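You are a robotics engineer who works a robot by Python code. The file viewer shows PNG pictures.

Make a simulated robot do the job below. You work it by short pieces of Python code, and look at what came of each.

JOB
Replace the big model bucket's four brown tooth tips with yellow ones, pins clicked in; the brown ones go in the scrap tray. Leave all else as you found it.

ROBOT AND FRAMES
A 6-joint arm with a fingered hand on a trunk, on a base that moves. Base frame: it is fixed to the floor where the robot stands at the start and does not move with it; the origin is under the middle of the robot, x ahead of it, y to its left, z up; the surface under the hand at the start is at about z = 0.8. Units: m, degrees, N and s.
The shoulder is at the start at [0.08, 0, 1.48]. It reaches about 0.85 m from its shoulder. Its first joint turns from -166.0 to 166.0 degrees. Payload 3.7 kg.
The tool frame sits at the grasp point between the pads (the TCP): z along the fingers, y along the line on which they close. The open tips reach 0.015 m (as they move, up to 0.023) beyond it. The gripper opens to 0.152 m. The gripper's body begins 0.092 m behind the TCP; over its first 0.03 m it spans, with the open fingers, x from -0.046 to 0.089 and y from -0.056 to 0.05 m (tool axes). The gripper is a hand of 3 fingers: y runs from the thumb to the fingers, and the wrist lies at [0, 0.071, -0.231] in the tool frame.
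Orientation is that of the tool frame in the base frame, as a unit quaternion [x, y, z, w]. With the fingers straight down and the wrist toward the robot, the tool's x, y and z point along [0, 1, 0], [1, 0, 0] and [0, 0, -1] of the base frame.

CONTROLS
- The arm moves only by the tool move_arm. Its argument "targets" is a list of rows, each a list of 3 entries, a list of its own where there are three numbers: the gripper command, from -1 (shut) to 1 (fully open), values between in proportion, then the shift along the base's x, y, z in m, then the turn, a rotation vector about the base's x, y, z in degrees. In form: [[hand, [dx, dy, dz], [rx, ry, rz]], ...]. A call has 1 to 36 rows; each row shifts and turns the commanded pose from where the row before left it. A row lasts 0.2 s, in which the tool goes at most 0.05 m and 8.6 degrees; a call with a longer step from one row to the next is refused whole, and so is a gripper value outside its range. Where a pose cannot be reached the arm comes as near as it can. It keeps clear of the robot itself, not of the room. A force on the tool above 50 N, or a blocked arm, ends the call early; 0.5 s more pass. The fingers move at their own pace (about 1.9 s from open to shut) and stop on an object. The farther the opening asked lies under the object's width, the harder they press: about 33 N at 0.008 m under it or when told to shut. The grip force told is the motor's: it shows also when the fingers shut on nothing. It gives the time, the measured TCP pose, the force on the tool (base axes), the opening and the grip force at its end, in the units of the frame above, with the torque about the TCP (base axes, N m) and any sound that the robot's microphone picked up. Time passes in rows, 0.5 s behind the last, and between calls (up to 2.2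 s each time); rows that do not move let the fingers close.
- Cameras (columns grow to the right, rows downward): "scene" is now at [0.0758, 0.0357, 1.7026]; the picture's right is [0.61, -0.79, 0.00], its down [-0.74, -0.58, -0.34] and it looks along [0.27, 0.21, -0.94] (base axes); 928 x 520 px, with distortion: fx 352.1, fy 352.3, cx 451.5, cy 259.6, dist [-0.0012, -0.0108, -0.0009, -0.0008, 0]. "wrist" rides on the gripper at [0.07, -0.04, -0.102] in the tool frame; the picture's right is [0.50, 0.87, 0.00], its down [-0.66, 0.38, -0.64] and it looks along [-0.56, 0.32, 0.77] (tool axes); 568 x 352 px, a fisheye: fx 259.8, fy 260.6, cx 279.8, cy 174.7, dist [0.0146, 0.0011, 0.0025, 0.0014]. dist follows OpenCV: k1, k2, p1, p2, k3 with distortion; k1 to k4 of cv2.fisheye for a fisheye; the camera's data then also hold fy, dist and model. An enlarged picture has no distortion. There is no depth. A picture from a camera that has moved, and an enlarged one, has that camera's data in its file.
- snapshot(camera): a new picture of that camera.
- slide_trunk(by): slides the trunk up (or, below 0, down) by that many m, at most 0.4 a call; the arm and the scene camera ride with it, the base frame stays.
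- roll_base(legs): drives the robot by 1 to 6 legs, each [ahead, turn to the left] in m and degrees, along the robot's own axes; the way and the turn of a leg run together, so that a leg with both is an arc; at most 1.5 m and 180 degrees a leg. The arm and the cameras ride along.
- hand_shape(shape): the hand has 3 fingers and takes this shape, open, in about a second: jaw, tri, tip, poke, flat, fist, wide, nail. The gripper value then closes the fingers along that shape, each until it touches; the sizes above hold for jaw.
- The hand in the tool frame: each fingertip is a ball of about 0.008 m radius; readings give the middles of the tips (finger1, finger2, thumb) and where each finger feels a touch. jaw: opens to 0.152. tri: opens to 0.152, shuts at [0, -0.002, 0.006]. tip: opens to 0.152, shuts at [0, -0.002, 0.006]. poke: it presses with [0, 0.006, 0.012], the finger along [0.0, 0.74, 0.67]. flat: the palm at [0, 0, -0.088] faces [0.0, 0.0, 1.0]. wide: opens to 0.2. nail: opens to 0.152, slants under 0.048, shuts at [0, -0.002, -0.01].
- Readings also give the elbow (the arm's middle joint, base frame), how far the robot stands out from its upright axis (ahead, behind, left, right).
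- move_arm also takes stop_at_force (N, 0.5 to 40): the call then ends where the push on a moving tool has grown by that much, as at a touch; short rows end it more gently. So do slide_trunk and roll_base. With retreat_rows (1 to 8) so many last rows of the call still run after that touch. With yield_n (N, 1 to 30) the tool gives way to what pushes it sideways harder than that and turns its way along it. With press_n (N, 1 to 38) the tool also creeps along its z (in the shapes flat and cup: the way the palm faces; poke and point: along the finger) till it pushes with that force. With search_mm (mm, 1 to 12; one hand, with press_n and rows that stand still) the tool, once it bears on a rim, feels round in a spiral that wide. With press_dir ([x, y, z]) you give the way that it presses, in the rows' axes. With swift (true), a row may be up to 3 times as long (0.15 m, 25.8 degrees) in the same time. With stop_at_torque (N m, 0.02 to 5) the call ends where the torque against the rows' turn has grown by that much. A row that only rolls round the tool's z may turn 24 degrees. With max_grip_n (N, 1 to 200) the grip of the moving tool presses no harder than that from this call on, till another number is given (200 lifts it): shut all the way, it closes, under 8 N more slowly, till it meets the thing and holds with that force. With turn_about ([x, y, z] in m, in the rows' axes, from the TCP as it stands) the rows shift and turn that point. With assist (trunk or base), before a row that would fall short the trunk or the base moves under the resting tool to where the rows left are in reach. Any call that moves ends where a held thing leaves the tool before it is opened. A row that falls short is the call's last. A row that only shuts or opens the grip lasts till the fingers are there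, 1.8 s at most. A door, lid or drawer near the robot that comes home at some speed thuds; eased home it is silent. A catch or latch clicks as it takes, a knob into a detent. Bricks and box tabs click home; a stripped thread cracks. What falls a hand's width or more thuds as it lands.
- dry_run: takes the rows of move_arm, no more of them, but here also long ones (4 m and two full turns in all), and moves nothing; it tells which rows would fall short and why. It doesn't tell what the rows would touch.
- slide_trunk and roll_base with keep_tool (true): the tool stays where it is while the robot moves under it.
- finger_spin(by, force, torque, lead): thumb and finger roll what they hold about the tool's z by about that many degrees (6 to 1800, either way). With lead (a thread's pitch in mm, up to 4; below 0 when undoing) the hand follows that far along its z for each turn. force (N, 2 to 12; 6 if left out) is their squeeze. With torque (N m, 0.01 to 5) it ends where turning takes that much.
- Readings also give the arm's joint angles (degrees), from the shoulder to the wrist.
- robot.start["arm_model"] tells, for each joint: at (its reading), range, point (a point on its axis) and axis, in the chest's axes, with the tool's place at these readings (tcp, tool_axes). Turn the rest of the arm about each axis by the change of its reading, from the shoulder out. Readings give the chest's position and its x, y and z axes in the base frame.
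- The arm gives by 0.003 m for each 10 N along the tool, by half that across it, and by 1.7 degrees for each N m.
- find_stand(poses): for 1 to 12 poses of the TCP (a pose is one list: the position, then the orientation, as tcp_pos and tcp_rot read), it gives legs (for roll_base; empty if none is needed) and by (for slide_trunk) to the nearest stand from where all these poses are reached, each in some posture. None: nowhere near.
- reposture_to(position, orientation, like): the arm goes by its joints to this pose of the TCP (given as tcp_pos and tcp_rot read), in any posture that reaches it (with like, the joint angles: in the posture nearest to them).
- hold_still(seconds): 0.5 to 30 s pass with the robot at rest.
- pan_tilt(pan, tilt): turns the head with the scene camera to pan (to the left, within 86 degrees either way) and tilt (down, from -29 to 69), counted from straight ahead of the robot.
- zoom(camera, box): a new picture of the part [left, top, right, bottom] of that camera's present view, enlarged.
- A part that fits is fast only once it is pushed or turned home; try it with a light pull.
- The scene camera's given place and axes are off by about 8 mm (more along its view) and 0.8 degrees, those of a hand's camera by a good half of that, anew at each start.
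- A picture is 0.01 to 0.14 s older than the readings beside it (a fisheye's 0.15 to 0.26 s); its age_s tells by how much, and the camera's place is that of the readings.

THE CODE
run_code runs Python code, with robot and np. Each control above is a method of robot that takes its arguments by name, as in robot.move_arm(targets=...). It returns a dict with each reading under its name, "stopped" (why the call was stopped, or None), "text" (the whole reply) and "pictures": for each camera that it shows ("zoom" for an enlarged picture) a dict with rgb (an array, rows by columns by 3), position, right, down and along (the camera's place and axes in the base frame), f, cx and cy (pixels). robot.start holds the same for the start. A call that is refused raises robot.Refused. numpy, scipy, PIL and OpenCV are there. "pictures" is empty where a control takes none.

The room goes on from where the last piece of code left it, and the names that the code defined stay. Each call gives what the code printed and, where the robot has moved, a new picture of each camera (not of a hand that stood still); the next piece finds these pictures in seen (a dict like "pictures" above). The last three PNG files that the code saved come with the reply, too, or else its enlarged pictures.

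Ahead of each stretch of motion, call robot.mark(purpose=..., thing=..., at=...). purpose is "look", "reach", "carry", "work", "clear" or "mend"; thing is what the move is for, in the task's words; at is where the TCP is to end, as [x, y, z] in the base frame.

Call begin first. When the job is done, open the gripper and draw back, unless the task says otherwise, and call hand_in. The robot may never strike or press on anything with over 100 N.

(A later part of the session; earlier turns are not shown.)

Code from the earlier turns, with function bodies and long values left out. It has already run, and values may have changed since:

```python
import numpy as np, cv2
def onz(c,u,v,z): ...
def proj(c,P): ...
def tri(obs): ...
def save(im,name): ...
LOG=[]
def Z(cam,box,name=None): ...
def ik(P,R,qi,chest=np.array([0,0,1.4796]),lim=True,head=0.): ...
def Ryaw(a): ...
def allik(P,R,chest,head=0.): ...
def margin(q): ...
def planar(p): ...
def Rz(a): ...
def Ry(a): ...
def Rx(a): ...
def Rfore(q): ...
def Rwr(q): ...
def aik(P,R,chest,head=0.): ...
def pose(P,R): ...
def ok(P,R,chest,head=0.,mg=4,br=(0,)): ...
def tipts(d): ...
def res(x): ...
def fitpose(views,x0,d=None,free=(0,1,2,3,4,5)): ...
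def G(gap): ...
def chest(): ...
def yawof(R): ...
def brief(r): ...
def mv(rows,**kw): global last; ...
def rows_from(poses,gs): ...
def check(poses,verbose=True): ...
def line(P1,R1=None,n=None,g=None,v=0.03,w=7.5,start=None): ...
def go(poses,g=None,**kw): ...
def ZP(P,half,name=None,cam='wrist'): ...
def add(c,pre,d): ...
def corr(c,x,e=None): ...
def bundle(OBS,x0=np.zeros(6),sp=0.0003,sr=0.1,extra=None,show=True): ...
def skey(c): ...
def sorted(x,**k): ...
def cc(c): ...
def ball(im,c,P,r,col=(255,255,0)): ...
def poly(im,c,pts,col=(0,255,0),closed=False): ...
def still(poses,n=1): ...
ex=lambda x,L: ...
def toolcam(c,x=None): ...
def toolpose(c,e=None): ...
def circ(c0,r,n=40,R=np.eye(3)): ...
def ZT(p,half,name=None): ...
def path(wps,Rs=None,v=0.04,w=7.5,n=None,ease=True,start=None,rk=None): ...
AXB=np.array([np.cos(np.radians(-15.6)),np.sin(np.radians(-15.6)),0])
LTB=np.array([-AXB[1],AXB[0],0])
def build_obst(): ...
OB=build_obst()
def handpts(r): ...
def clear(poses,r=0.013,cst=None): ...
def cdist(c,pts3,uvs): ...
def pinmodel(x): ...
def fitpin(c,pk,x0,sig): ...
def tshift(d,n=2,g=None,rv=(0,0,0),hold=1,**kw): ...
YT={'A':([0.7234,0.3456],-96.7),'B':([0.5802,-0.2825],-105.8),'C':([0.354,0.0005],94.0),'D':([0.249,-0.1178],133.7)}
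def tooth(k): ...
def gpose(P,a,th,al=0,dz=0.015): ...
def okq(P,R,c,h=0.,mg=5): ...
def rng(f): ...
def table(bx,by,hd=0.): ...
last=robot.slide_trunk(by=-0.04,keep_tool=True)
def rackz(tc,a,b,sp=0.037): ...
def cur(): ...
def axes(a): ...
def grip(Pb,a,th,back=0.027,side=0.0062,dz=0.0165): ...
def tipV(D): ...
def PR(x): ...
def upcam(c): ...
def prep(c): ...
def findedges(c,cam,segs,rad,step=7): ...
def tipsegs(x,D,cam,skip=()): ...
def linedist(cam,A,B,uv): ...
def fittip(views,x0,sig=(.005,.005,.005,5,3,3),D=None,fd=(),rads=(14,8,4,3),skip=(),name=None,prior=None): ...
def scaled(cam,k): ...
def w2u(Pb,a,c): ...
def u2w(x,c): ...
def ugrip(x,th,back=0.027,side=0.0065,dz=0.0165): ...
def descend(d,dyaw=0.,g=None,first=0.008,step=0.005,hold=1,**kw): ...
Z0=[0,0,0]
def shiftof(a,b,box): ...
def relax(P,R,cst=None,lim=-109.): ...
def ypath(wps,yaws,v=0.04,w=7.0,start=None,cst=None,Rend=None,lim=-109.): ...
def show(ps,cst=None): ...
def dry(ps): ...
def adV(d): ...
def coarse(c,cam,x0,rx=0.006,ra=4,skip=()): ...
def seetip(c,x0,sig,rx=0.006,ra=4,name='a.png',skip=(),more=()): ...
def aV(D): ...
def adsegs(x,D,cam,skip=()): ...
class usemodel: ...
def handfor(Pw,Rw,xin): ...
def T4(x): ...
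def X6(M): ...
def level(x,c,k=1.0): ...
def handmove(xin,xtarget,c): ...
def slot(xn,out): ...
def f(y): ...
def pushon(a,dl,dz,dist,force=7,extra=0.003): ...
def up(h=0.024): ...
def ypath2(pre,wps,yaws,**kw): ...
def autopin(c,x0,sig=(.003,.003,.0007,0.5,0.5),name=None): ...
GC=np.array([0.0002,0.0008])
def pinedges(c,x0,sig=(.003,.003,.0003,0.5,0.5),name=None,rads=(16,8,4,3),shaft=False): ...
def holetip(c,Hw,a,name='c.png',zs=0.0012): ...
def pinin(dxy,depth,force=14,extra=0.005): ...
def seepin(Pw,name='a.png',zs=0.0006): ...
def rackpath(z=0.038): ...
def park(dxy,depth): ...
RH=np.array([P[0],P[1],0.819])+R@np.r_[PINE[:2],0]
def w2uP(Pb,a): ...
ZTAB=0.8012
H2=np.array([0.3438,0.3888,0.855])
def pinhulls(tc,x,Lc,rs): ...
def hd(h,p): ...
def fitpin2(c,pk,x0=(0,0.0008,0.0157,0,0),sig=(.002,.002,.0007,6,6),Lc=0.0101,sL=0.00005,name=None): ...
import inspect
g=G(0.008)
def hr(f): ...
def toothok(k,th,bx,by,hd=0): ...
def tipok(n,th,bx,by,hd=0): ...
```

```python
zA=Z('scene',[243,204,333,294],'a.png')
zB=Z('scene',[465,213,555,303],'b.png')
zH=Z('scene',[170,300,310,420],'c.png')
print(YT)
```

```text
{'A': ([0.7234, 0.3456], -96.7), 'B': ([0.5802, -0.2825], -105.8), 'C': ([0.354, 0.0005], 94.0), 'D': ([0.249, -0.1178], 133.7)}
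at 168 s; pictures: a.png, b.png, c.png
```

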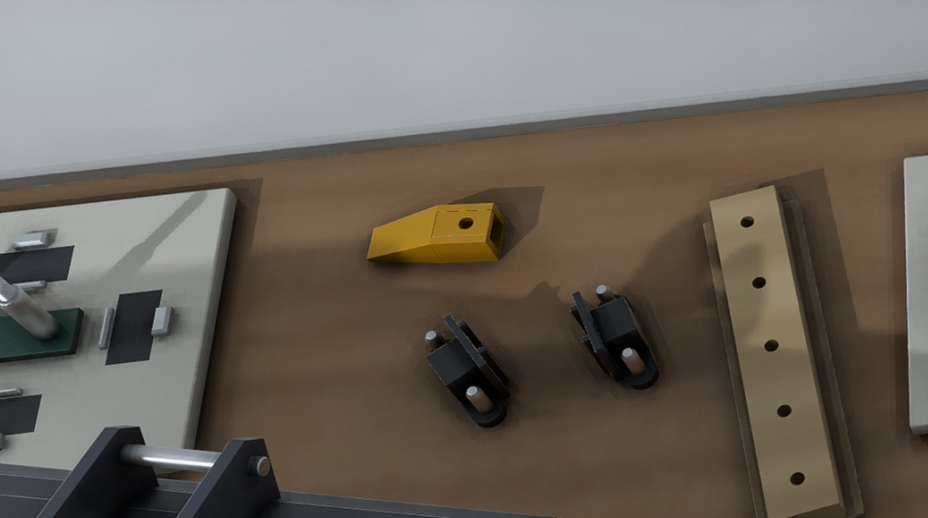

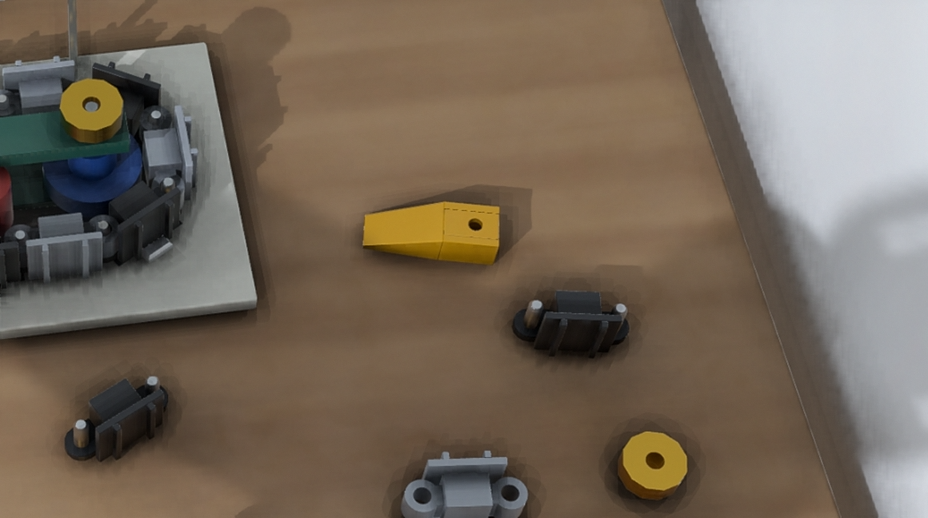

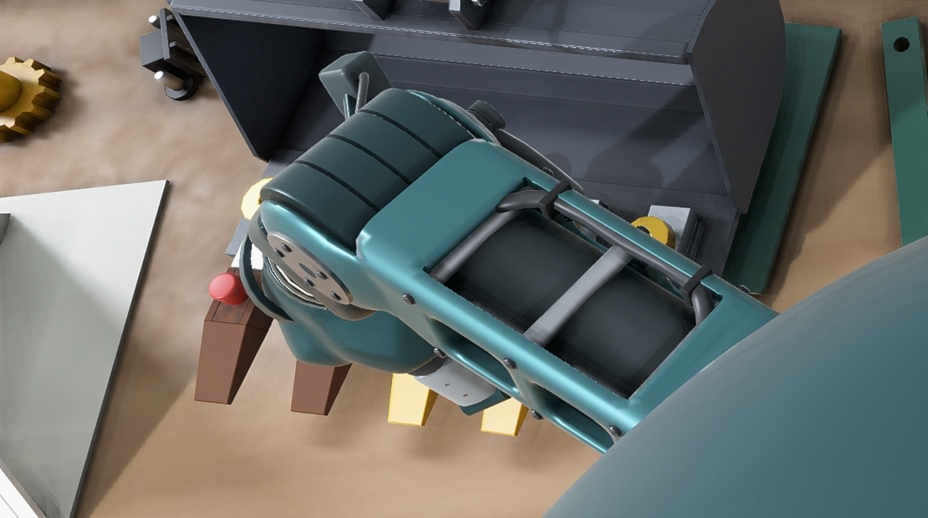

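```python
for u,v in [(0,192),(260,162),(464,137),(928,91)]: print('edge',onz(zA,u,v,ZTAB))
for u,v in [(0,180),(260,152),(464,127),(928,80)]: print('strip top',onz(zA,u,v,ZTAB))
for n,(u,v,z) in dict(rearnearbot=(498,261,0),rearfarbot=(505,222,0),hole=(466,223,.018),pointnear=(367,261,0),rearneartop=(487,240,.018),rearfartop=(493,203,.018),link1=(480,395,0.02),link1b=(450,317,0.02),link2=(603,288,0.02),link2b=(577,294,0.02),board=(236,196,0.0),blockend=(742,193,0.018)).items(): print(n,onz(zA,u,v,ZTAB+z))
for u,v in [(660,0),(750,258),(838,518)]: print('right edge',onz(zB,u,v,ZTAB))
for u,v in [(695,0),(786,258),(876,518)]: print('right strip',onz(zB,u,v,ZTAB))
print(zA['position'])
print(len(LOG)); print([ (p['id'],p['cam'],np.round(p['tcp_pos'],2).tolist()) for p in LOG if p['cam']=='scene'])
```

```text
edge [0.7985 0.602  0.8012]
edge [0.7947 0.4717 0.8012]
edge [0.7926 0.368  0.8012]
edge [0.7805 0.1264 0.8012]
strip top [0.8062 0.6032 0.8012]
strip top [0.8012 0.4724 0.8012]
strip top [0.7992 0.3683 0.8012]
strip top [0.7878 0.126  0.8012]
rearnearbot [0.7112 0.3467 0.8012]
rearfarbot [0.7346 0.3443 0.8012]
hole [0.7243 0.3562 0.8192]
pointnear [0.7227 0.412  0.8012]
rearneartop [0.7122 0.3453 0.8192]
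rearfartop [0.7342 0.3434 0.8192]
link1 [0.622  0.3433 0.8212]
link1b [0.6685 0.36   0.8212]
link2 [0.6724 0.287  0.8212]
link2b [0.6711 0.2995 0.8212]
board [0.7749 0.4817 0.8012]
blockend [0.7187 0.2198 0.8192]
right edge [ 0.713  -0.4114  0.8012]
right edge [ 0.5503 -0.4069  0.8012]
right edge [ 0.4091 -0.4017  0.8012]
right strip [ 0.7098 -0.43    0.8012]
right strip [ 0.5472 -0.4246  0.8012]
right strip [ 0.4061 -0.4191  0.8012]
[ 0.101  -0.012   1.6741]
130
[(2, 'scene', [0.38, 0.32, 0.94]), (6, 'scene', [0.38, 0.32, 0.94]), (7, 'scene', [0.38, 0.32, 0.94]), (19, 'scene', [0.33, 0.34, 0.89]), (20, 'scene', [0.33, 0.34, 0.89]), (22, 'scene', [0.33, 0.34, 0.89]), (29, 'scene', [0.33, 0.34, 0.9]), (33, 'scene', [0.54, 0.18, 0.88]), (41, 'scene', [0.55, 0.19, 0.83]), (44, 'scene', [0.32, 0.35, 0.88]), (47, 'scene', [0.32, 0.35, 0.85]), (55, 'scene', [0.25, 0.04, 0.82]), (107, 'scene', [0.34, 0.39, 0.89]), (127, 'scene', [0.35, 0.39, 0.87]), (128, 'scene', [0.35, 0.39, 0.87]), (129, 'scene', [0.35, 0.39, 0.87])]
at 168 s; pictures: none, as the robot has not moved
```

```python
for h in (1.28,1.31,1.34,1.36,1.38,1.40):
    c=np.array([0,0,h]); out=[]
    for nm,(P,R) in dict(T4=grip(tooth(4),-15.6,0,0.0255,0.0095),T4o=grip(tooth(4)-AXB*0.036+[0,0,0.03],-15.6,0,0.0255,0.0095),pin4=(tooth(4)-AXB*0.0118+[0,0,0.034],Ryaw(-105.5)),T5=grip(tooth(5),-15.6,0,0.0255,0.0095),B=grip(YT['B'][0]+[ZTAB],-105.8,0,0.0255,0.0095),rack=(RH+[0,0,0.017],Ryaw(-105.5))).items():
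        s=aik(P,R,c,0); out.append(nm+str(s[0].round(0)[1:].astype(int).tolist() if s else None))
    print(h,' '.join(out))
# wall moved to x=0.797 in the obstacle cloud
print(OB.shape, (OB[:,0]>0.775).sum())
from scipy.spatial import cKDTree
OB[OB[:,0]>0.775,0]+=0.018; OBT=cKDTree(OB)
for bx,by in [(0.15,0.20),(0.15,0.25),(0.18,0.20),(0.18,0.25),(0.15,0.30),(0.18,0.15)]:
  for h in (1.32,1.35,1.38):
    c=np.array([bx,by,h]); out=[]
    for nm,(P,R) in dict(A=grip(YT['A'][0]+[ZTAB],-96.7,300,0.0255,0.0095),T5=grip(tooth(5),-15.6,300,0.0255,0.0095),T5o=grip(tooth(5)-AXB*0.036+[0,0,0.03],-15.6,300,0.0255,0.0095),rack=(RH+[0,0,0.017],Ryaw(135)),tray=(np.array([0.22,0.03,0.83]),Ryaw(75))).items():
        s=aik(P,R,c,0); out.append(nm+str(s[0].round(0).astype(int).tolist() if s else None))
    print(bx,by,h,' '.join(out))
zz=Z('scene',[40,430,240,520],'a.png')
```

```text
1.28 T4[36, 74, 11, -72, 164] T4o[36, 81, 8, -78, 169] pin4[40, 71, 12, -73, 163] T5[47, 52, 11, -61, 163] B[36, 67, 9, -64, 166] rack[31, 80, 34, -88, 127]
1.31 T4[35, 69, 11, -66, 163] T4o[35, 77, 8, -72, 168] pin4[39, 67, 12, -67, 162] T5[48, 45, 12, -54, 162] B[35, 61, 10, -58, 165] rack[30, 75, 34, -83, 123]
1.34 T4[35, 63, 12, -60, 161] T4o[34, 72, 8, -67, 167] pin4[38, 62, 13, -61, 160] T5[49, 35, 13, -46, 160] B[36, 54, 11, -51, 163] rack[29, 70, 34, -78, 120]
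1.36 T4[35, 59, 13, -56, 160] T4o[33, 69, 9, -63, 167] pin4[38, 57, 13, -57, 159] T5[53, 22, 15, -37, 156] B[37, 47, 12, -46, 162] rack[29, 65, 35, -75, 117]
1.38 T4[36, 53, 13, -51, 159] T4o[33, 65, 9, -59, 166] pin4[38, 52, 14, -53, 158] T5None B[39, 39, 13, -40, 160] rack[30, 60, 36, -71, 114]
1.4 T4[37, 47, 14, -46, 157] T4o[33, 60, 10, -54, 165] pin4[39, 46, 15, -47, 156] T5None B[43, 26, 16, -31, 156] rack[31, 54, 37, -67, 111]
(15760, 3) 3626
0.15 0.2 1.32 A[-26, 48, 34, -40, -86, -83] T5[-77, 10, 108, -35, -96, -128] T5o[-83, 13, 111, -38, -104, -128] rack[-8, -3, 120, -31, -91, -135] tray[85, -33, 141, -13, -70, -160]
0.15 0.2 1.35 ANone T5[-77, 9, 103, -35, -91, -125] T5o[-83, 11, 107, -37, -99, -124] rack[-8, -4, 115, -31, -85, -131] tray[85, -34, 134, -14, -63, -158]
0.15 0.2 1.38 ANone T5[-77, 8, 98, -35, -86, -121] T5o[-83, 9, 102, -37, -94, -120] rack[-8, -5, 109, -32, -79, -128] tray[85, -34, 128, -15, -57, -156]
0.15 0.25 1.32 A[-21, 41, 48, -40, -88, -91] T5[-75, 3, 118, -34, -97, -131] T5o[-82, 5, 122, -38, -105, -130] rack[2, -3, 120, -26, -86, -143] tray[87, -23, 136, -12, -74, -163]
0.15 0.25 1.35 A[-21, 43, 37, -41, -81, -85] T5[-75, 1, 113, -34, -91, -127] T5o[-82, 3, 117, -37, -100, -126] rack[2, -5, 115, -26, -80, -140] tray[87, -25, 130, -13, -67, -161]
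0.15 0.25 1.38 ANone T5[-75, 0, 108, -34, -86, -124] T5o[-82, 1, 113, -37, -95, -122] rack[2, -5, 109, -27, -74, -137] tray[87, -25, 124, -13, -61, -159]
0.18 0.2 1.32 A[-28, 39, 52, -40, -94, -87] T5[-82, 10, 109, -37, -99, -125] T5o[-88, 13, 112, -40, -106, -124] rack[-9, -8, 125, -31, -91, -134] tray[102, -33, 141, -2, -68, -177]
0.18 0.2 1.35 A[-28, 41, 42, -40, -87, -82] T5[-82, 8, 104, -37, -94, -121] T5o[-88, 11, 108, -39, -102, -120] rack[-9, -9, 120, -32, -85, -130] tray[102, -34, 134, -2, -61, -177]
0.18 0.2 1.38 A[-28, 47, 23, -41, -78, -74] T5[-82, 7, 99, -36, -89, -117] T5o[-88, 9, 103, -38, -97, -116] rack[-9, -10, 114, -32, -80, -127] tray[102, -34, 128, -2, -54, -176]
0.18 0.25 1.32 A[-22, 34, 61, -40, -94, -94] T5[-81, 2, 119, -37, -100, -127] T5o[-88, 5, 122, -40, -108, -127] rack[3, -8, 126, -26, -86, -143] tray[98, -23, 136, -5, -73, -173]
0.18 0.25 1.35 A[-22, 35, 54, -40, -88, -90] T5[-81, 0, 114, -36, -94, -123] T5o[-88, 3, 118, -39, -103, -122] rack[3, -10, 120, -26, -80, -140] tray[98, -24, 130, -5, -66, -173]
0.18 0.25 1.38 A[-22, 37, 43, -40, -82, -84] T5[-81, -1, 109, -36, -89, -119] T5o[-88, 1, 113, -38, -98, -118] rack[3, -10, 114, -27, -74, -137] tray[98, -25, 123, -5, -59, -172]
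0.15 0.3 1.32 A[-16, 37, 56, -40, -88, -98] T5[-72, -5, 127, -33, -96, -134] T5o[-80, -2, 131, -38, -106, -132] rack[13, -2, 119, -20, -82, -152] tray[88, -14, 129, -11, -77, -164]
0.15 0.3 1.35 A[-16, 38, 47, -40, -82, -93] T5[-72, -7, 121, -33, -90, -130] T5o[-80, -5, 126, -37, -100, -128] rack[13, -3, 114, -20, -76, -149] tray[88, -16, 124, -12, -70, -162]
0.15 0.3 1.38 A[-16, 41, 34, -41, -74, -86] T5[-72, -8, 116, -33, -85, -126] T5o[-80, -7, 121, -36, -95, -124] rack[13, -4, 108, -21, -70, -147] tray[88, -16, 118, -12, -63, -161]
0.18 0.15 1.32 A[-32, 48, 35, -39, -90, -78] T5[-83, 17, 98, -37, -96, -122] T5o[-88, 20, 100, -39, -103, -122] rack[-21, -5, 123, -36, -97, -125] tray[113, -43, 144, 6, -61, 171]
0.18 0.15 1.35 ANone T5[-83, 16, 93, -37, -92, -118] T5o[-88, 18, 96, -39, -99, -118] rack[-21, -7, 118, -36, -91, -121] tray[113, -43, 137, 6, -54, 170]
0.18 0.15 1.38 ANone T5[-83, 15, 87, -37, -87, -115] T5o[-88, 17, 91, -38, -94, -114] rack[-21, -8, 112, -36, -86, -118] tray[113, -42, 130, 7, -48, 170]
at 170 s; pictures: a.png
```

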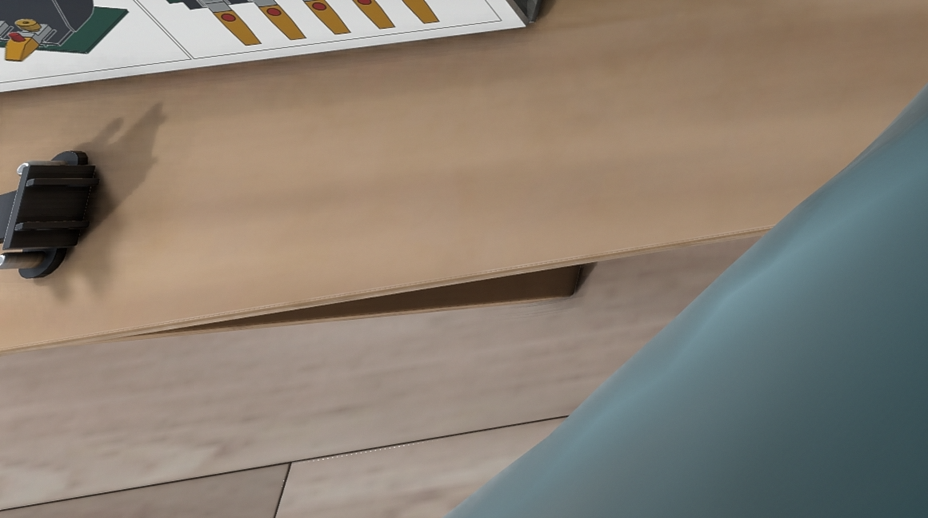

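```python
H4=H2+LTB*0.1042; H5=H2+LTB*0.1563; print(H4,H5,onz(zz,570,295,0))
R1=Ryaw(-104.); P,R=cur()
hov=H4+[0,0,0.037]-R1@np.r_[GC,0]
ps=path([P+[0,0,0.016],(P+hov)/2*[1,1,0]+[0,0,0.903],hov+[0,0,0.004]-LTB*0.01,hov],R1,v=0.025)
ps=[ps[0]]*2+ps
show(ps[::2]); clear(ps[5:],0.022); dry(ps)
```

```text
[0.3718 0.4892 0.855 ] [0.3858 0.5393 0.855 ] [0.2105 1.1694 0.    ]
[0.3443 0.3902 0.8679] yaw -105 tilt 0 [-53.  19.  72.  17. -55. 152.]
[0.3443 0.3902 0.8679] yaw -105 tilt 0 [-53.  19.  72.  17. -55. 152.]
[0.3453 0.3937 0.8898] yaw -105 tilt 0 [-53.  19.  77.  17. -59. 154.]
[0.3587 0.4426 0.903 ] yaw -104 tilt 0 [-55.  28.  64.  16. -56. 155.]
[0.3698 0.4827 0.8953] yaw -104 tilt 0 [-57.  39.  44.  17. -45. 153.]
clearance (np.float64(0.0248), 4, 0, array([0.388, 0.475, 0.887]), array([0.417, 0.478, 0.866]))
dry: every row is in reach
at 171 s; pictures: scene, wrist
```

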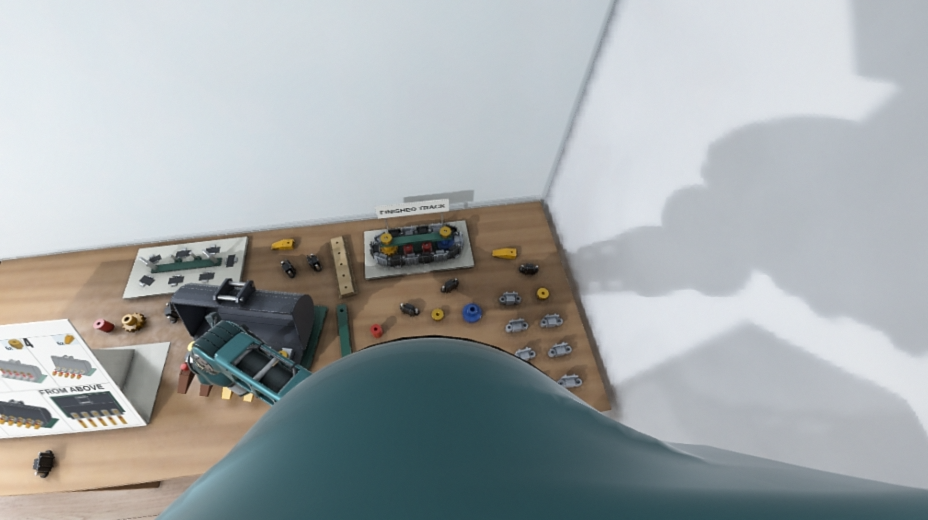

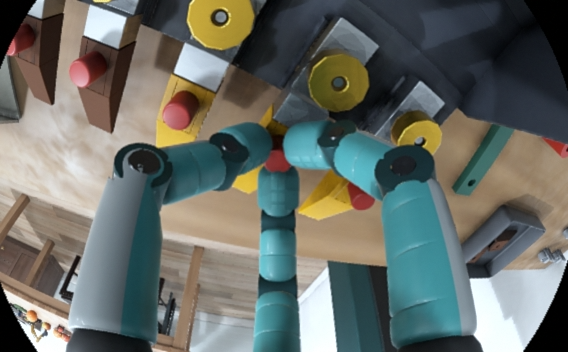

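```python
robot.mark(purpose='clear',thing='pin of tooth 2',at=[0.345,0.392,0.89])
mv([[G(0.028),Z0,Z0]]*2,max_grip_n=200)
P,R=cur()
ps=path([P+[0,0,0.018],(P+hov)/2*[1,1,0]+[0,0,0.903],hov+[0,0,0.004]-LTB*0.01,hov],R1,v=0.025)
robot.mark(purpose='reach',thing='pin of tooth 4',at=[float(v) for v in hov])
go(ps)
last=robot.slide_trunk(by=-0.072,keep_tool=True); brief(last); print(cur())
x=seepin(H4)
```

```text
t 172.2 P [0.3466, 0.3897, 0.8696] yaw -105.06 z [ 0.001 -0.006 -1.   ] F [1.0, -0.3, 0.1] T [-0.03, 0.03, -0.02] gap 0.0289 ff 0.0 stop: None
   tips [[0.0182, 0.0101, 0.0053], [-0.018, 0.011, 0.0042], [0.0, -0.021, 0.0053]] q [-52.5, 19.2, 0.0, 72.2, 17.3, -55.1, 152.3] chest [0.0003, 0.0004, 1.4397]
   > mean force: [-0.38, -0.21, -0.79]
   > joints allow a turn about the tool's z of: [10.0, -90.0]
t 173.9 P [0.3729, 0.4905, 0.8911] yaw -104.02 z [-0.002 -0.002 -1.   ] F [-0.4, 0.2, 0.5] T [-0.04, 0.03, -0.01] gap 0.0294 ff 0.0 stop: None
   tips [[0.0208, 0.0113, 0.006], [-0.0192, 0.0113, 0.0071], [0.0002, -0.0222, 0.0058]] q [-56.8, 42.3, 0.0, 35.6, 18.7, -41.1, 150.9] chest [0.0006, 0.001, 1.4396]
   > joints allow a turn about the tool's z of: [10.0, -20.0]
t 175.7 P [0.3734, 0.4889, 0.8904] yaw -104.02 z [-0.    -0.002 -1.   ] F [-0.7, -0.4, 0.5] T [-0.03, 0.02, -0.02] gap 0.0294 ff 0.0 stop: None
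   tips [[0.0208, 0.0113, 0.006], [-0.0192, 0.0113, 0.0071], [0.0002, -0.0222, 0.0058]] q [-56.8, 38.5, 0.0, 58.3, 14.2, -59.3, 157.7] chest [-0.0008, -0.0002, 1.3714]
(array([0.3716, 0.4902, 0.8918]), array([[ 0.9695, -0.2451,  0.0001],
       [-0.2451, -0.9695, -0.0007],
       [ 0.0003,  0.0006, -1.    ]]))
pin base mm [ 0.89  1.8  36.88] tilt [-0.03 -0.03] n 195 rms 1.87
pin base mm [ 0.31  2.2  38.15] tilt [-0.23 -0.24] end [ 0.26  2.25 49.05] n 123 rms 0.47
expected [ 0.5     0.9416 36.7858]
at 176 s; pictures: scene, wrist, a.png
```

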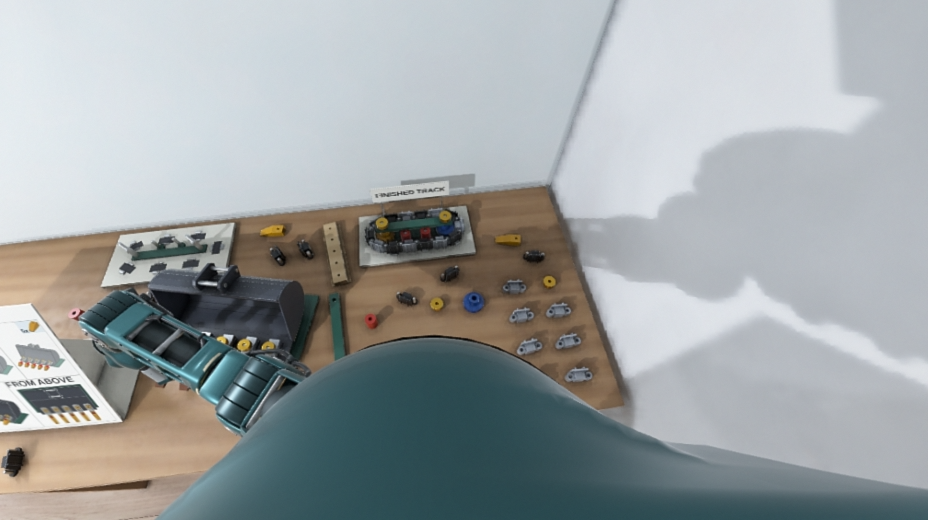

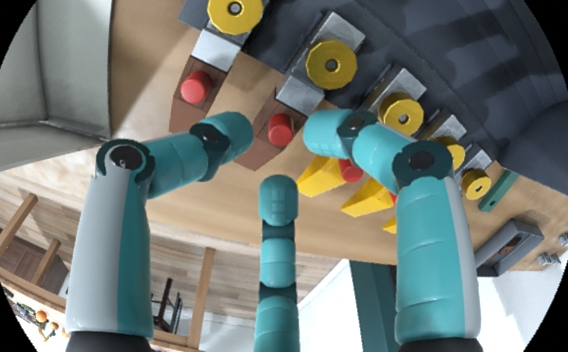

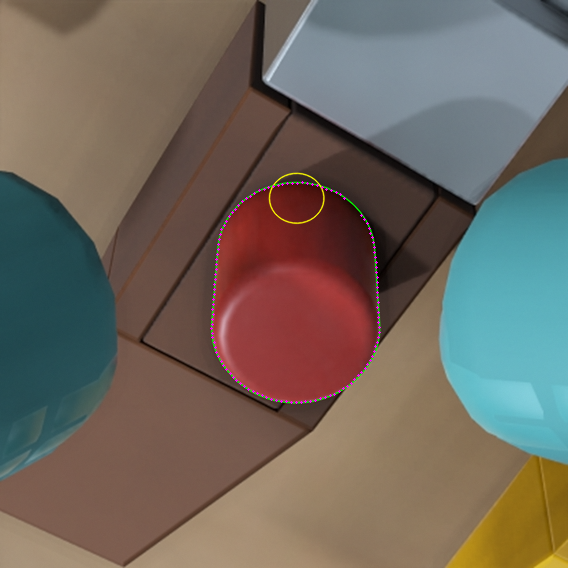

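```python
descend([x[0]-GC[0],x[1]-GC[1],x[2]-0.0160],stop_at_force=4,hold=2)
w=ZT([0,0.0008,0.009],42)
x0=autopin(w,[0.0002,0.0008,0.016,0,0],sig=(.003,.003,.001,0.3,0.3))
x,e=pinedges(w,x0,sig=(.003,.003,.0015,0.4,0.4),name='a.png'); print(cur())
```

```text
t 177.2 P [0.3724, 0.4881, 0.8703] yaw -104.02 z [ 0. -0. -1.] F [-0.2, -0.7, 1.4] T [-0.04, -0.06, 0.01] gap 0.0295 ff 0.0 stop: None
   tips [[0.0208, 0.0113, 0.006], [-0.0192, 0.0113, 0.0071], [0.0002, -0.0222, 0.0058]] q [-56.7, 38.5, 0.0, 53.6, 15.0, -54.7, 156.3] chest [-0.0009, -0.0005, 1.3714]
   > mean force: [0.6, 0.29, 1.71]
   > touch: [[0.0187, 0.0095, 0.0162], -, -]
   > joints allow a turn about the tool's z of: [10.0, -50.0]
pin base mm [-0.54  1.3  16.71] tilt [ 0.01 -0.05] n 229 rms 1.80
pin base mm [-0.35  1.3  16.62] tilt [-0.16 -0.05] end [-0.36  1.33 27.52] n 145 rms 0.46
(array([0.371 , 0.4897, 0.8707]), array([[ 0.9696, -0.2448,  0.0007],
       [-0.2448, -0.9696, -0.0004],
       [ 0.0008,  0.0002, -1.    ]]))
at 177 s; pictures: scene, wrist, a.png
```

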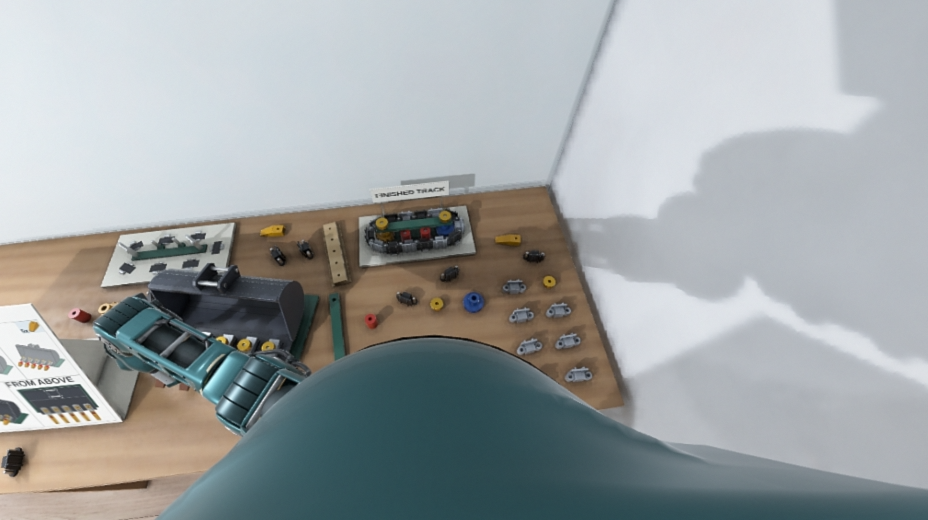

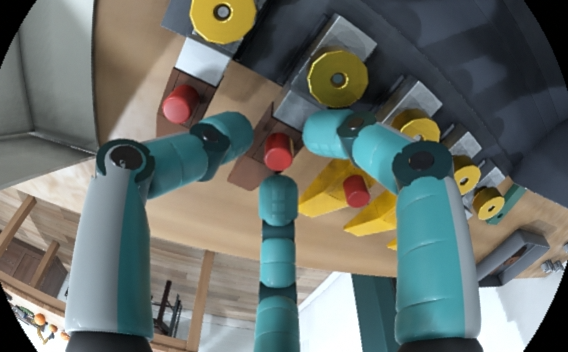

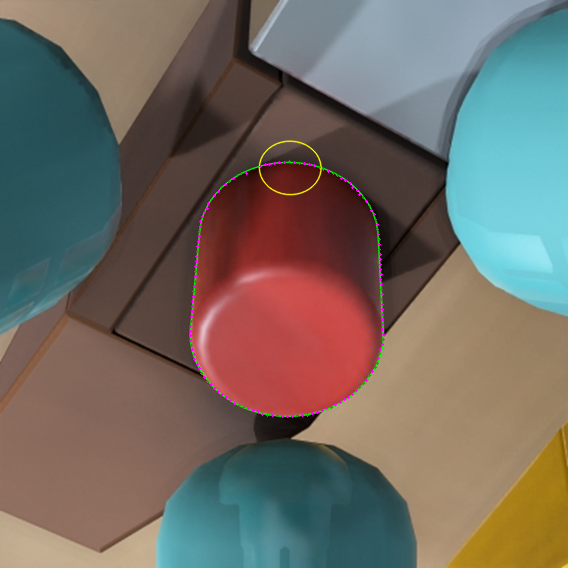

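```python
P,R=cur(); D=R@np.array([-0.0005,0.0004,0.0])
mv([[G(0.018),list(map(float,D)),Z0],[G(0.011),Z0,Z0],[G(0.008),Z0,Z0],[G(0.0058),Z0,Z0],[G(0.0058),Z0,Z0]],max_grip_n=21)
w=ZT([0,0.0003,0.016],48,'a.png')
```

```text
t 179.1 P [0.3722, 0.4886, 0.8684] yaw -104.02 z [ 0. -0. -1.] F [0.8, 0.2, 0.4] T [0.01, 0.0, -0.01] gap 0.0163 ff 14.5 stop: None
   tips [[0.0114, 0.0052, 0.003], [-0.0098, 0.0061, 0.0043], [-0.0005, -0.0133, 0.0039]] q [-56.7, 38.5, 0.0, 53.4, 15.1, -54.6, 156.2] chest [-0.0006, 0.0, 1.3713]
   > mean force: [0.15, -0.15, -0.1]
   > touch: [[0.0059, 0.0039, 0.0043], [-0.005, 0.0035, 0.0036], [0.001, -0.0071, 0.005]]
   > joints allow a turn about the tool's z of: [10.0, -50.0]
at 179 s; pictures: scene, wrist, a.png
```

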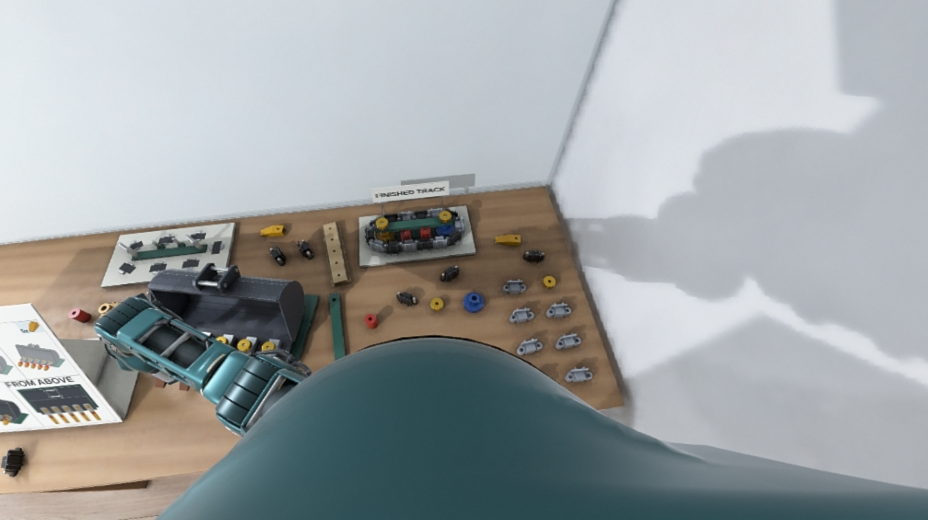

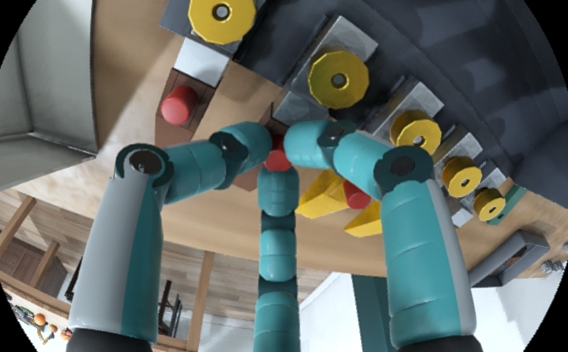

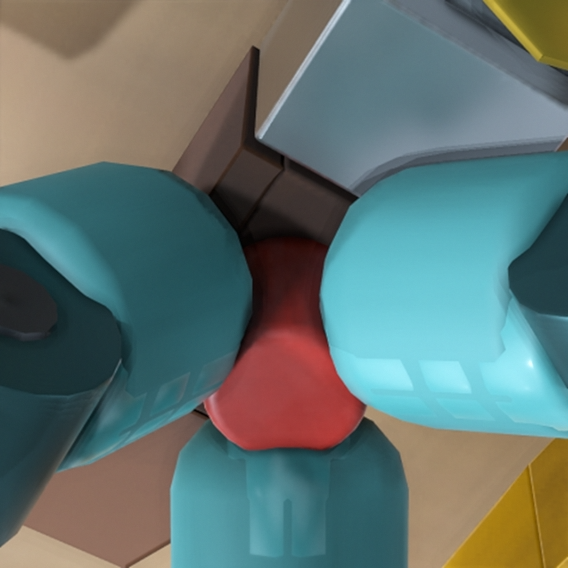

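```python
robot.mark(purpose='work',thing='pin of tooth 4',at=[0.372,0.489,0.902])
g=G(0.0058)
mv([[g,[0,0,0.002],Z0]]*2+[[g,[0,0,0.004],Z0]]*7,stop_at_force=25)
w=ZT([0,0.0003,0.02],48,'a.png')
```

```text
t 181.6 P [0.3717, 0.4884, 0.9011] yaw -104.02 z [ 0. -0. -1.] F [0.5, 0.3, -0.9] T [0.05, -0.04, 0.02] gap 0.0163 ff 14.8 stop: None
   tips [[0.0114, 0.0052, 0.003], [-0.0098, 0.0061, 0.0043], [-0.0005, -0.0133, 0.0039]] q [-56.8, 38.1, 0.0, 61.2, 13.8, -61.6, 158.5] chest [-0.0008, -0.0002, 1.3713]
   > touch: [[0.0062, 0.0036, 0.0037], [-0.0051, 0.0028, 0.0037], [0.0007, -0.0069, 0.0038]]
   > joints allow a turn about the tool's z of: [10.0, -60.0]
   > heard: pop
at 182 s; pictures: scene, wrist, a.png
```

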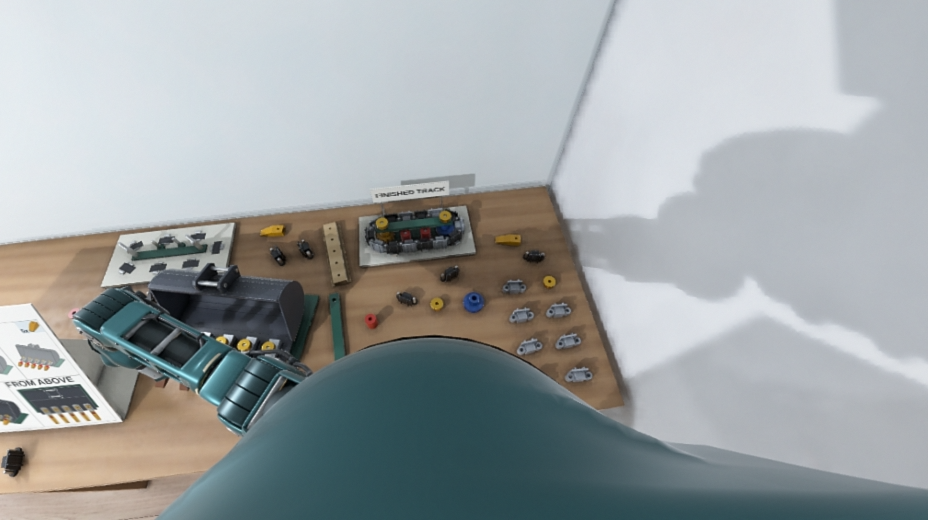

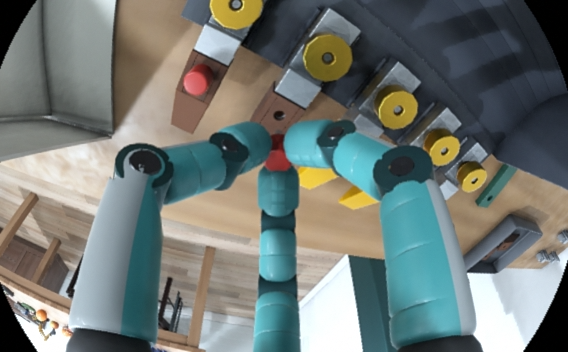

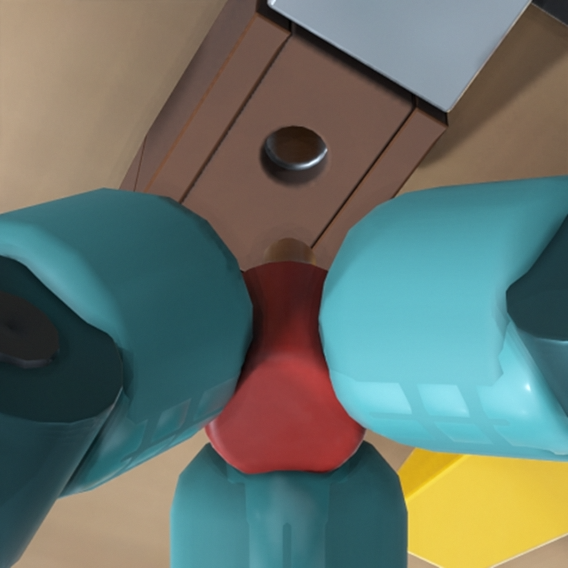

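```python
pk=dict(sh=[(264,260),(268,249),(277,241),(290,237),(303,241),(312,249),(316,260)],bot=[(246,272),(268,264),(290,261),(310,264),(327,271)],top=[(206,428),(211,445),(224,461),(346,458),(358,445),(364,430)])
y,e,a=fitpin2(w,pk,name='a.png'); PINE=e.copy()
w2=ZT([0,0.0008,0.05],75)
h,xt=holetip(w2,H4,-15.4,name='c.png'); T4w=u2w(xt,w2); print('T4 tip world',T4w)
zb=Z('scene',[300,210,370,300],'b.png')
ps=ypath([[0.352,0.40,0.918],[0.345,0.30,0.922],[0.41,0.195,0.927],[0.51,0.18,0.905],RH+[0.001,0,0.038]-Ryaw(-105.5)@np.r_[PINE[:2],0]],[-104]+[-105.5]*5)
check(ps); clear(ps,0.013); print(len(ps)); dry(ps)
```

```text
base [-0.85  1.21 16.21] tilt [0.48 2.27] +- [0.4  0.58] Lc,r [10.1   2.63] end [-0.45  1.12 26.3 ] rms 0.83
tip mm [ 14.45  -0.71 -62.62] yaw,pitch,roll [-1.72 -1.12 -0.28] sd [0.4  0.17 0.66] [0.33 0.89 0.32] n 110 rms 0.44 {}
hole (tool) mm [ 2.4   0.26 44.69]
T4 tip world [  0.3846   0.485    0.838  -15.9217  -1.1486  -0.3046]
q min [-57.   8.  61.  13. -95. 118.] max [-15.  38. 116.  35. -61. 160.] max step [ 7.  6. 12.  4.  6.  5.] margin 11.8
clearance (np.float64(0.0264), 4, 36, array([0.431, 0.389, 1.028]), array([0.465, 0.377, 0.992]))
15
dry: every row is in reach
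at 182 s; pictures: scene, wrist, a.png, c.png, b.png
```

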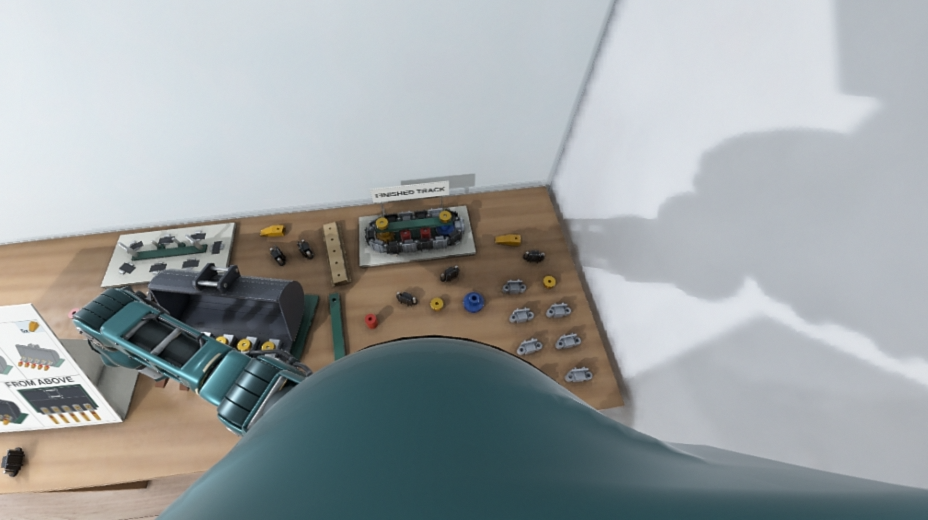

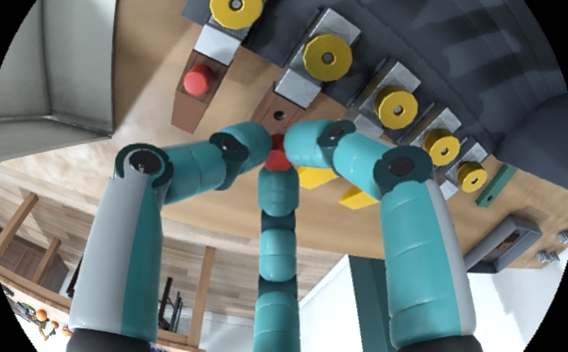

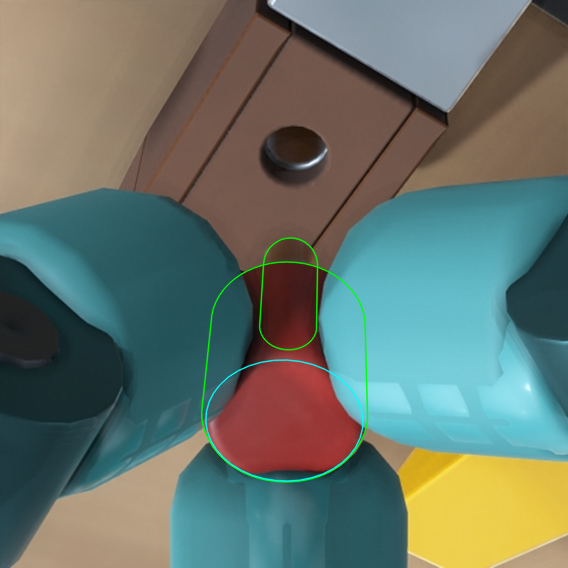

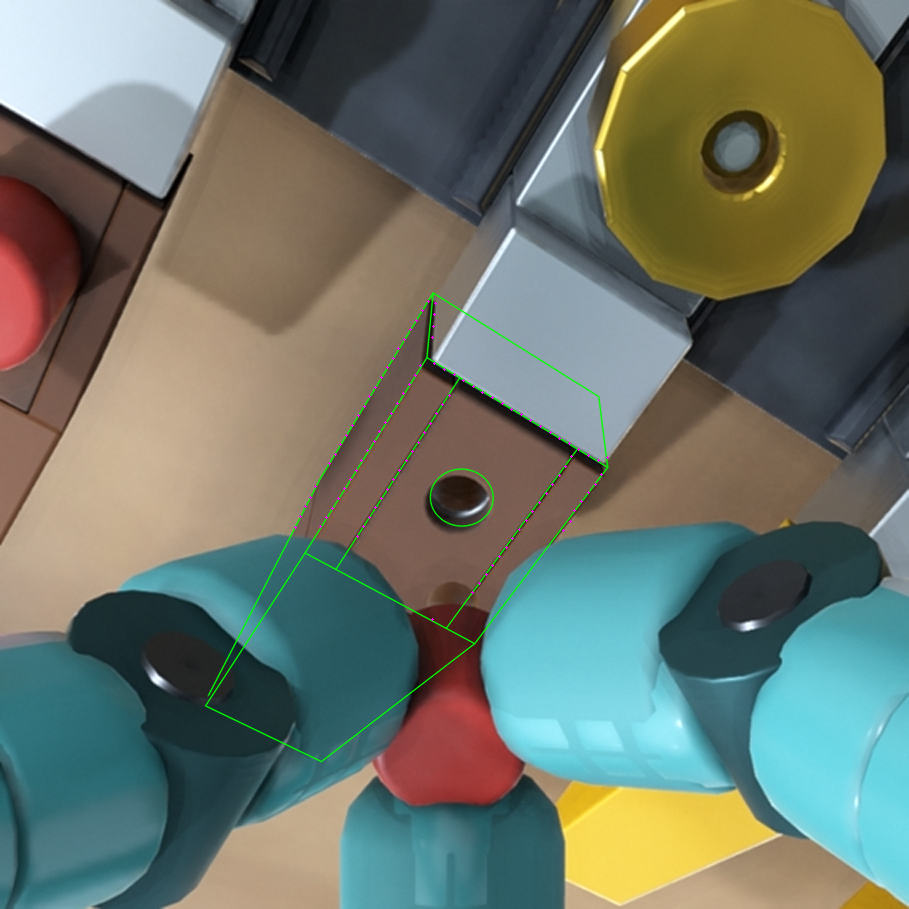

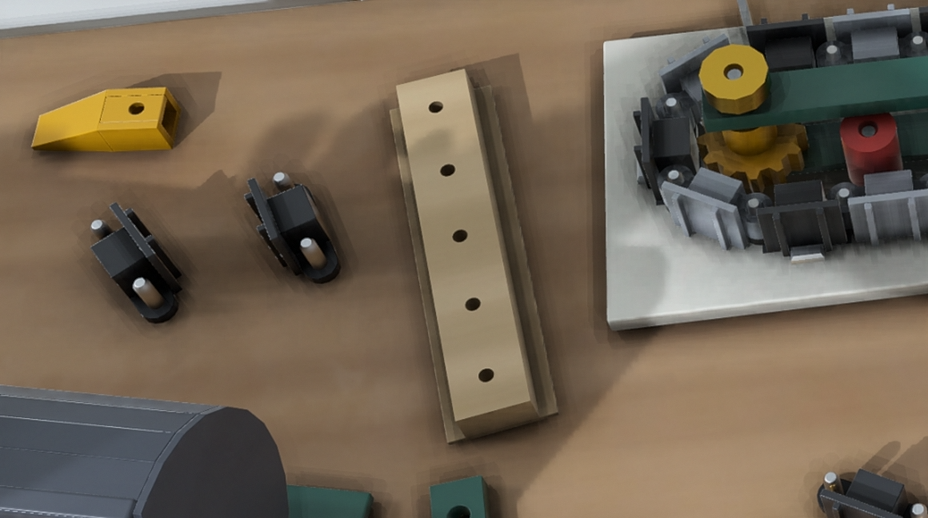

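```python
print([onz(zb,u,v,0.819) for u,v in [(486,375),(472,304),(460,236),(447,170),(435,107)]])
robot.mark(purpose='carry',thing='pin of tooth 4',at=[0.546,0.189,0.837])
go(still(ps,3))
w=ZT([0,0.0003,0.03],48,'a.png'); w2=ZT([0.02,-0.01,0.04],110,'b.png'); print(cur())
```

```text
[array([0.5531, 0.1959, 0.819 ]), array([0.5902, 0.2016, 0.819 ]), array([0.6271, 0.2065, 0.819 ]), array([0.6645, 0.2121, 0.819 ]), array([0.7014, 0.2175, 0.819 ])]
t 185.5 P [0.5485, 0.1887, 0.8562] yaw -105.51 z [ 0.002 -0.    -1.   ] F [0.1, -0.4, -0.1] T [0.0, 0.03, -0.02] gap 0.0163 ff 14.5 stop: None
   tips [[0.0114, 0.0052, 0.003], [-0.0098, 0.0061, 0.0043], [-0.0005, -0.0133, 0.0039]] q [-15.0, 29.9, 0.0, 66.6, 34.7, -76.1, 118.2] chest [-0.0007, -0.0003, 1.3713]
   > mean force: [-0.09, 0.16, -0.18]
   > touch: [[0.0062, 0.0031, 0.0041], [-0.0048, 0.0034, 0.0041], [0.0006, -0.0066, 0.0046]]
   > joints allow a turn about the tool's z of: [40.0, -60.0]
(array([0.5467, 0.1891, 0.8574]), array([[ 0.9635, -0.2678,  0.0025],
       [-0.2678, -0.9635,  0.0002],
       [ 0.0024, -0.0008, -1.    ]]))
at 185 s; pictures: scene, wrist, a.png, b.png
```

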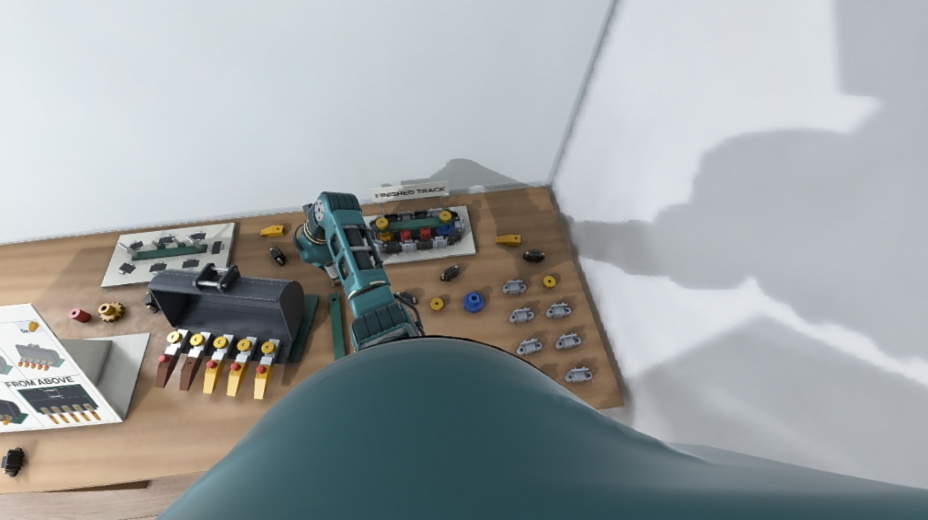

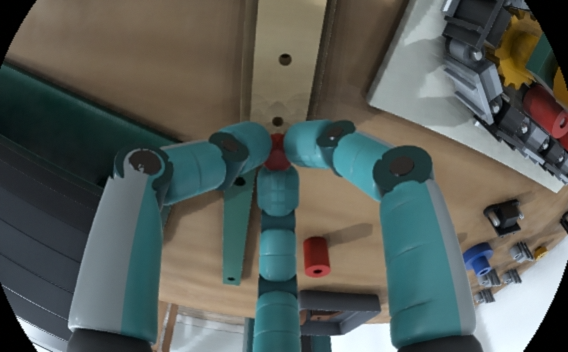

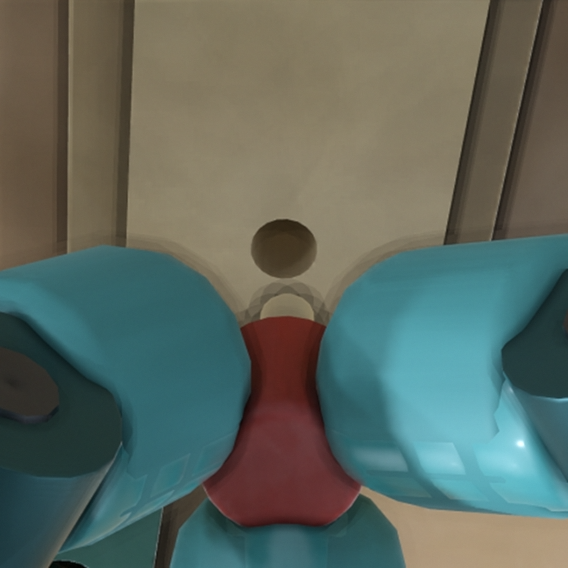

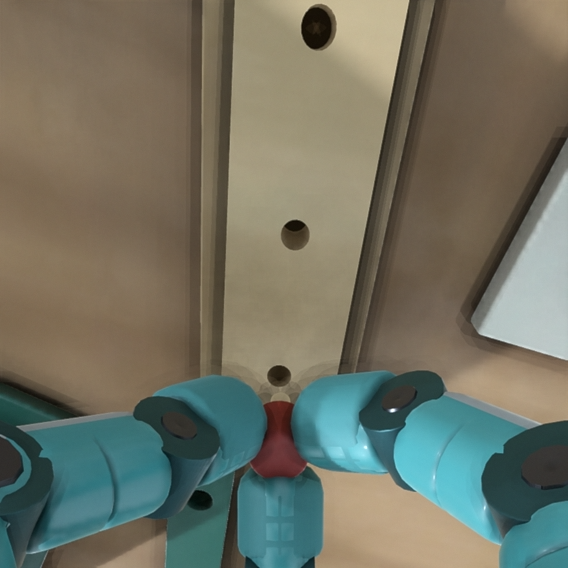

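```python
pk=dict(sh=[(260,316),(264,305),(274,296),(287,293),(300,296),(309,304),(314,316)],bot=[(242,327),(263,319),(286,316),(307,319),(324,326)],top=[(204,484),(209,500),(222,515),(343,512),(355,499),(360,487)])
y,e,a=fitpin2(w,pk,name='a.png'); PINE=e.copy()
tc2=toolcam(w2); z=rackz(tc2,(279,376),(295,235),0.0375); z2=rackz(tc2,(279,376),(318,27),0.075); print('z',z,z2)
tc=toolcam(w)
for zz_ in (0.037,0.038,0.039): print(onz(tc,284,248.5,zz_)*1000)
P,R=cur(); print(P+R@onz(tc,284,248.5,0.038))
```

```text
base [-0.59  0.86 15.89] tilt [0.49 2.02] +- [0.39 0.58] Lc,r [10.1   2.67] end [-0.23  0.77 25.98] rms 0.69
z 0.03746501772493356 0.03744968624060305
[ 1.1393 -0.5019 37.    ]
[ 0.6584 -0.2405 38.    ]
[ 0.1776  0.0209 39.    ]
[0.5475 0.1892 0.8194]
at 185 s; pictures: a.png
```

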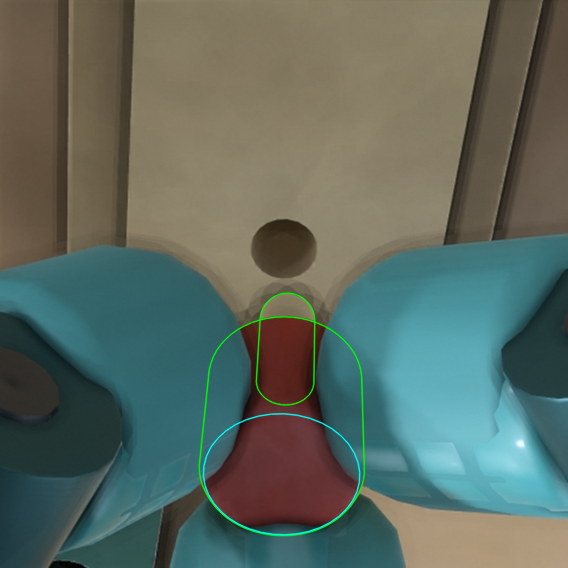

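```python
park((0.0012,-0.00115),0.0203)
w=ZT([0,0.0003,0.016],48,'a.png'); w2=ZT([0.02,-0.01,0.02],110,'b.png'); print(cur())
```

```text
t 187.4 P [0.5501, 0.1895, 0.8357] yaw -105.51 z [ 0.002 -0.    -1.   ] F [-0.1, -0.2, -0.5] T [-0.03, 0.02, -0.05] gap 0.0163 ff 15.1 stop: None
   tips [[0.0114, 0.0052, 0.003], [-0.0098, 0.0061, 0.0043], [-0.0005, -0.0133, 0.0039]] q [-15.1, 30.7, 0.0, 60.8, 35.5, -72.0, 115.3] chest [-0.0007, -0.0003, 1.3713]
   > touch: [[0.006, 0.0028, 0.0033], [-0.0051, 0.0038, 0.0042], [0.0008, -0.0067, 0.0039]]
   > joints allow a turn about the tool's z of: [40.0, -50.0]
(array([0.5482, 0.1906, 0.8369]), array([[ 0.9633, -0.2685,  0.001 ],
       [-0.2685, -0.9633,  0.0014],
       [ 0.0005, -0.0016, -1.    ]]))
at 187 s; pictures: scene, wrist, a.png, b.png
```

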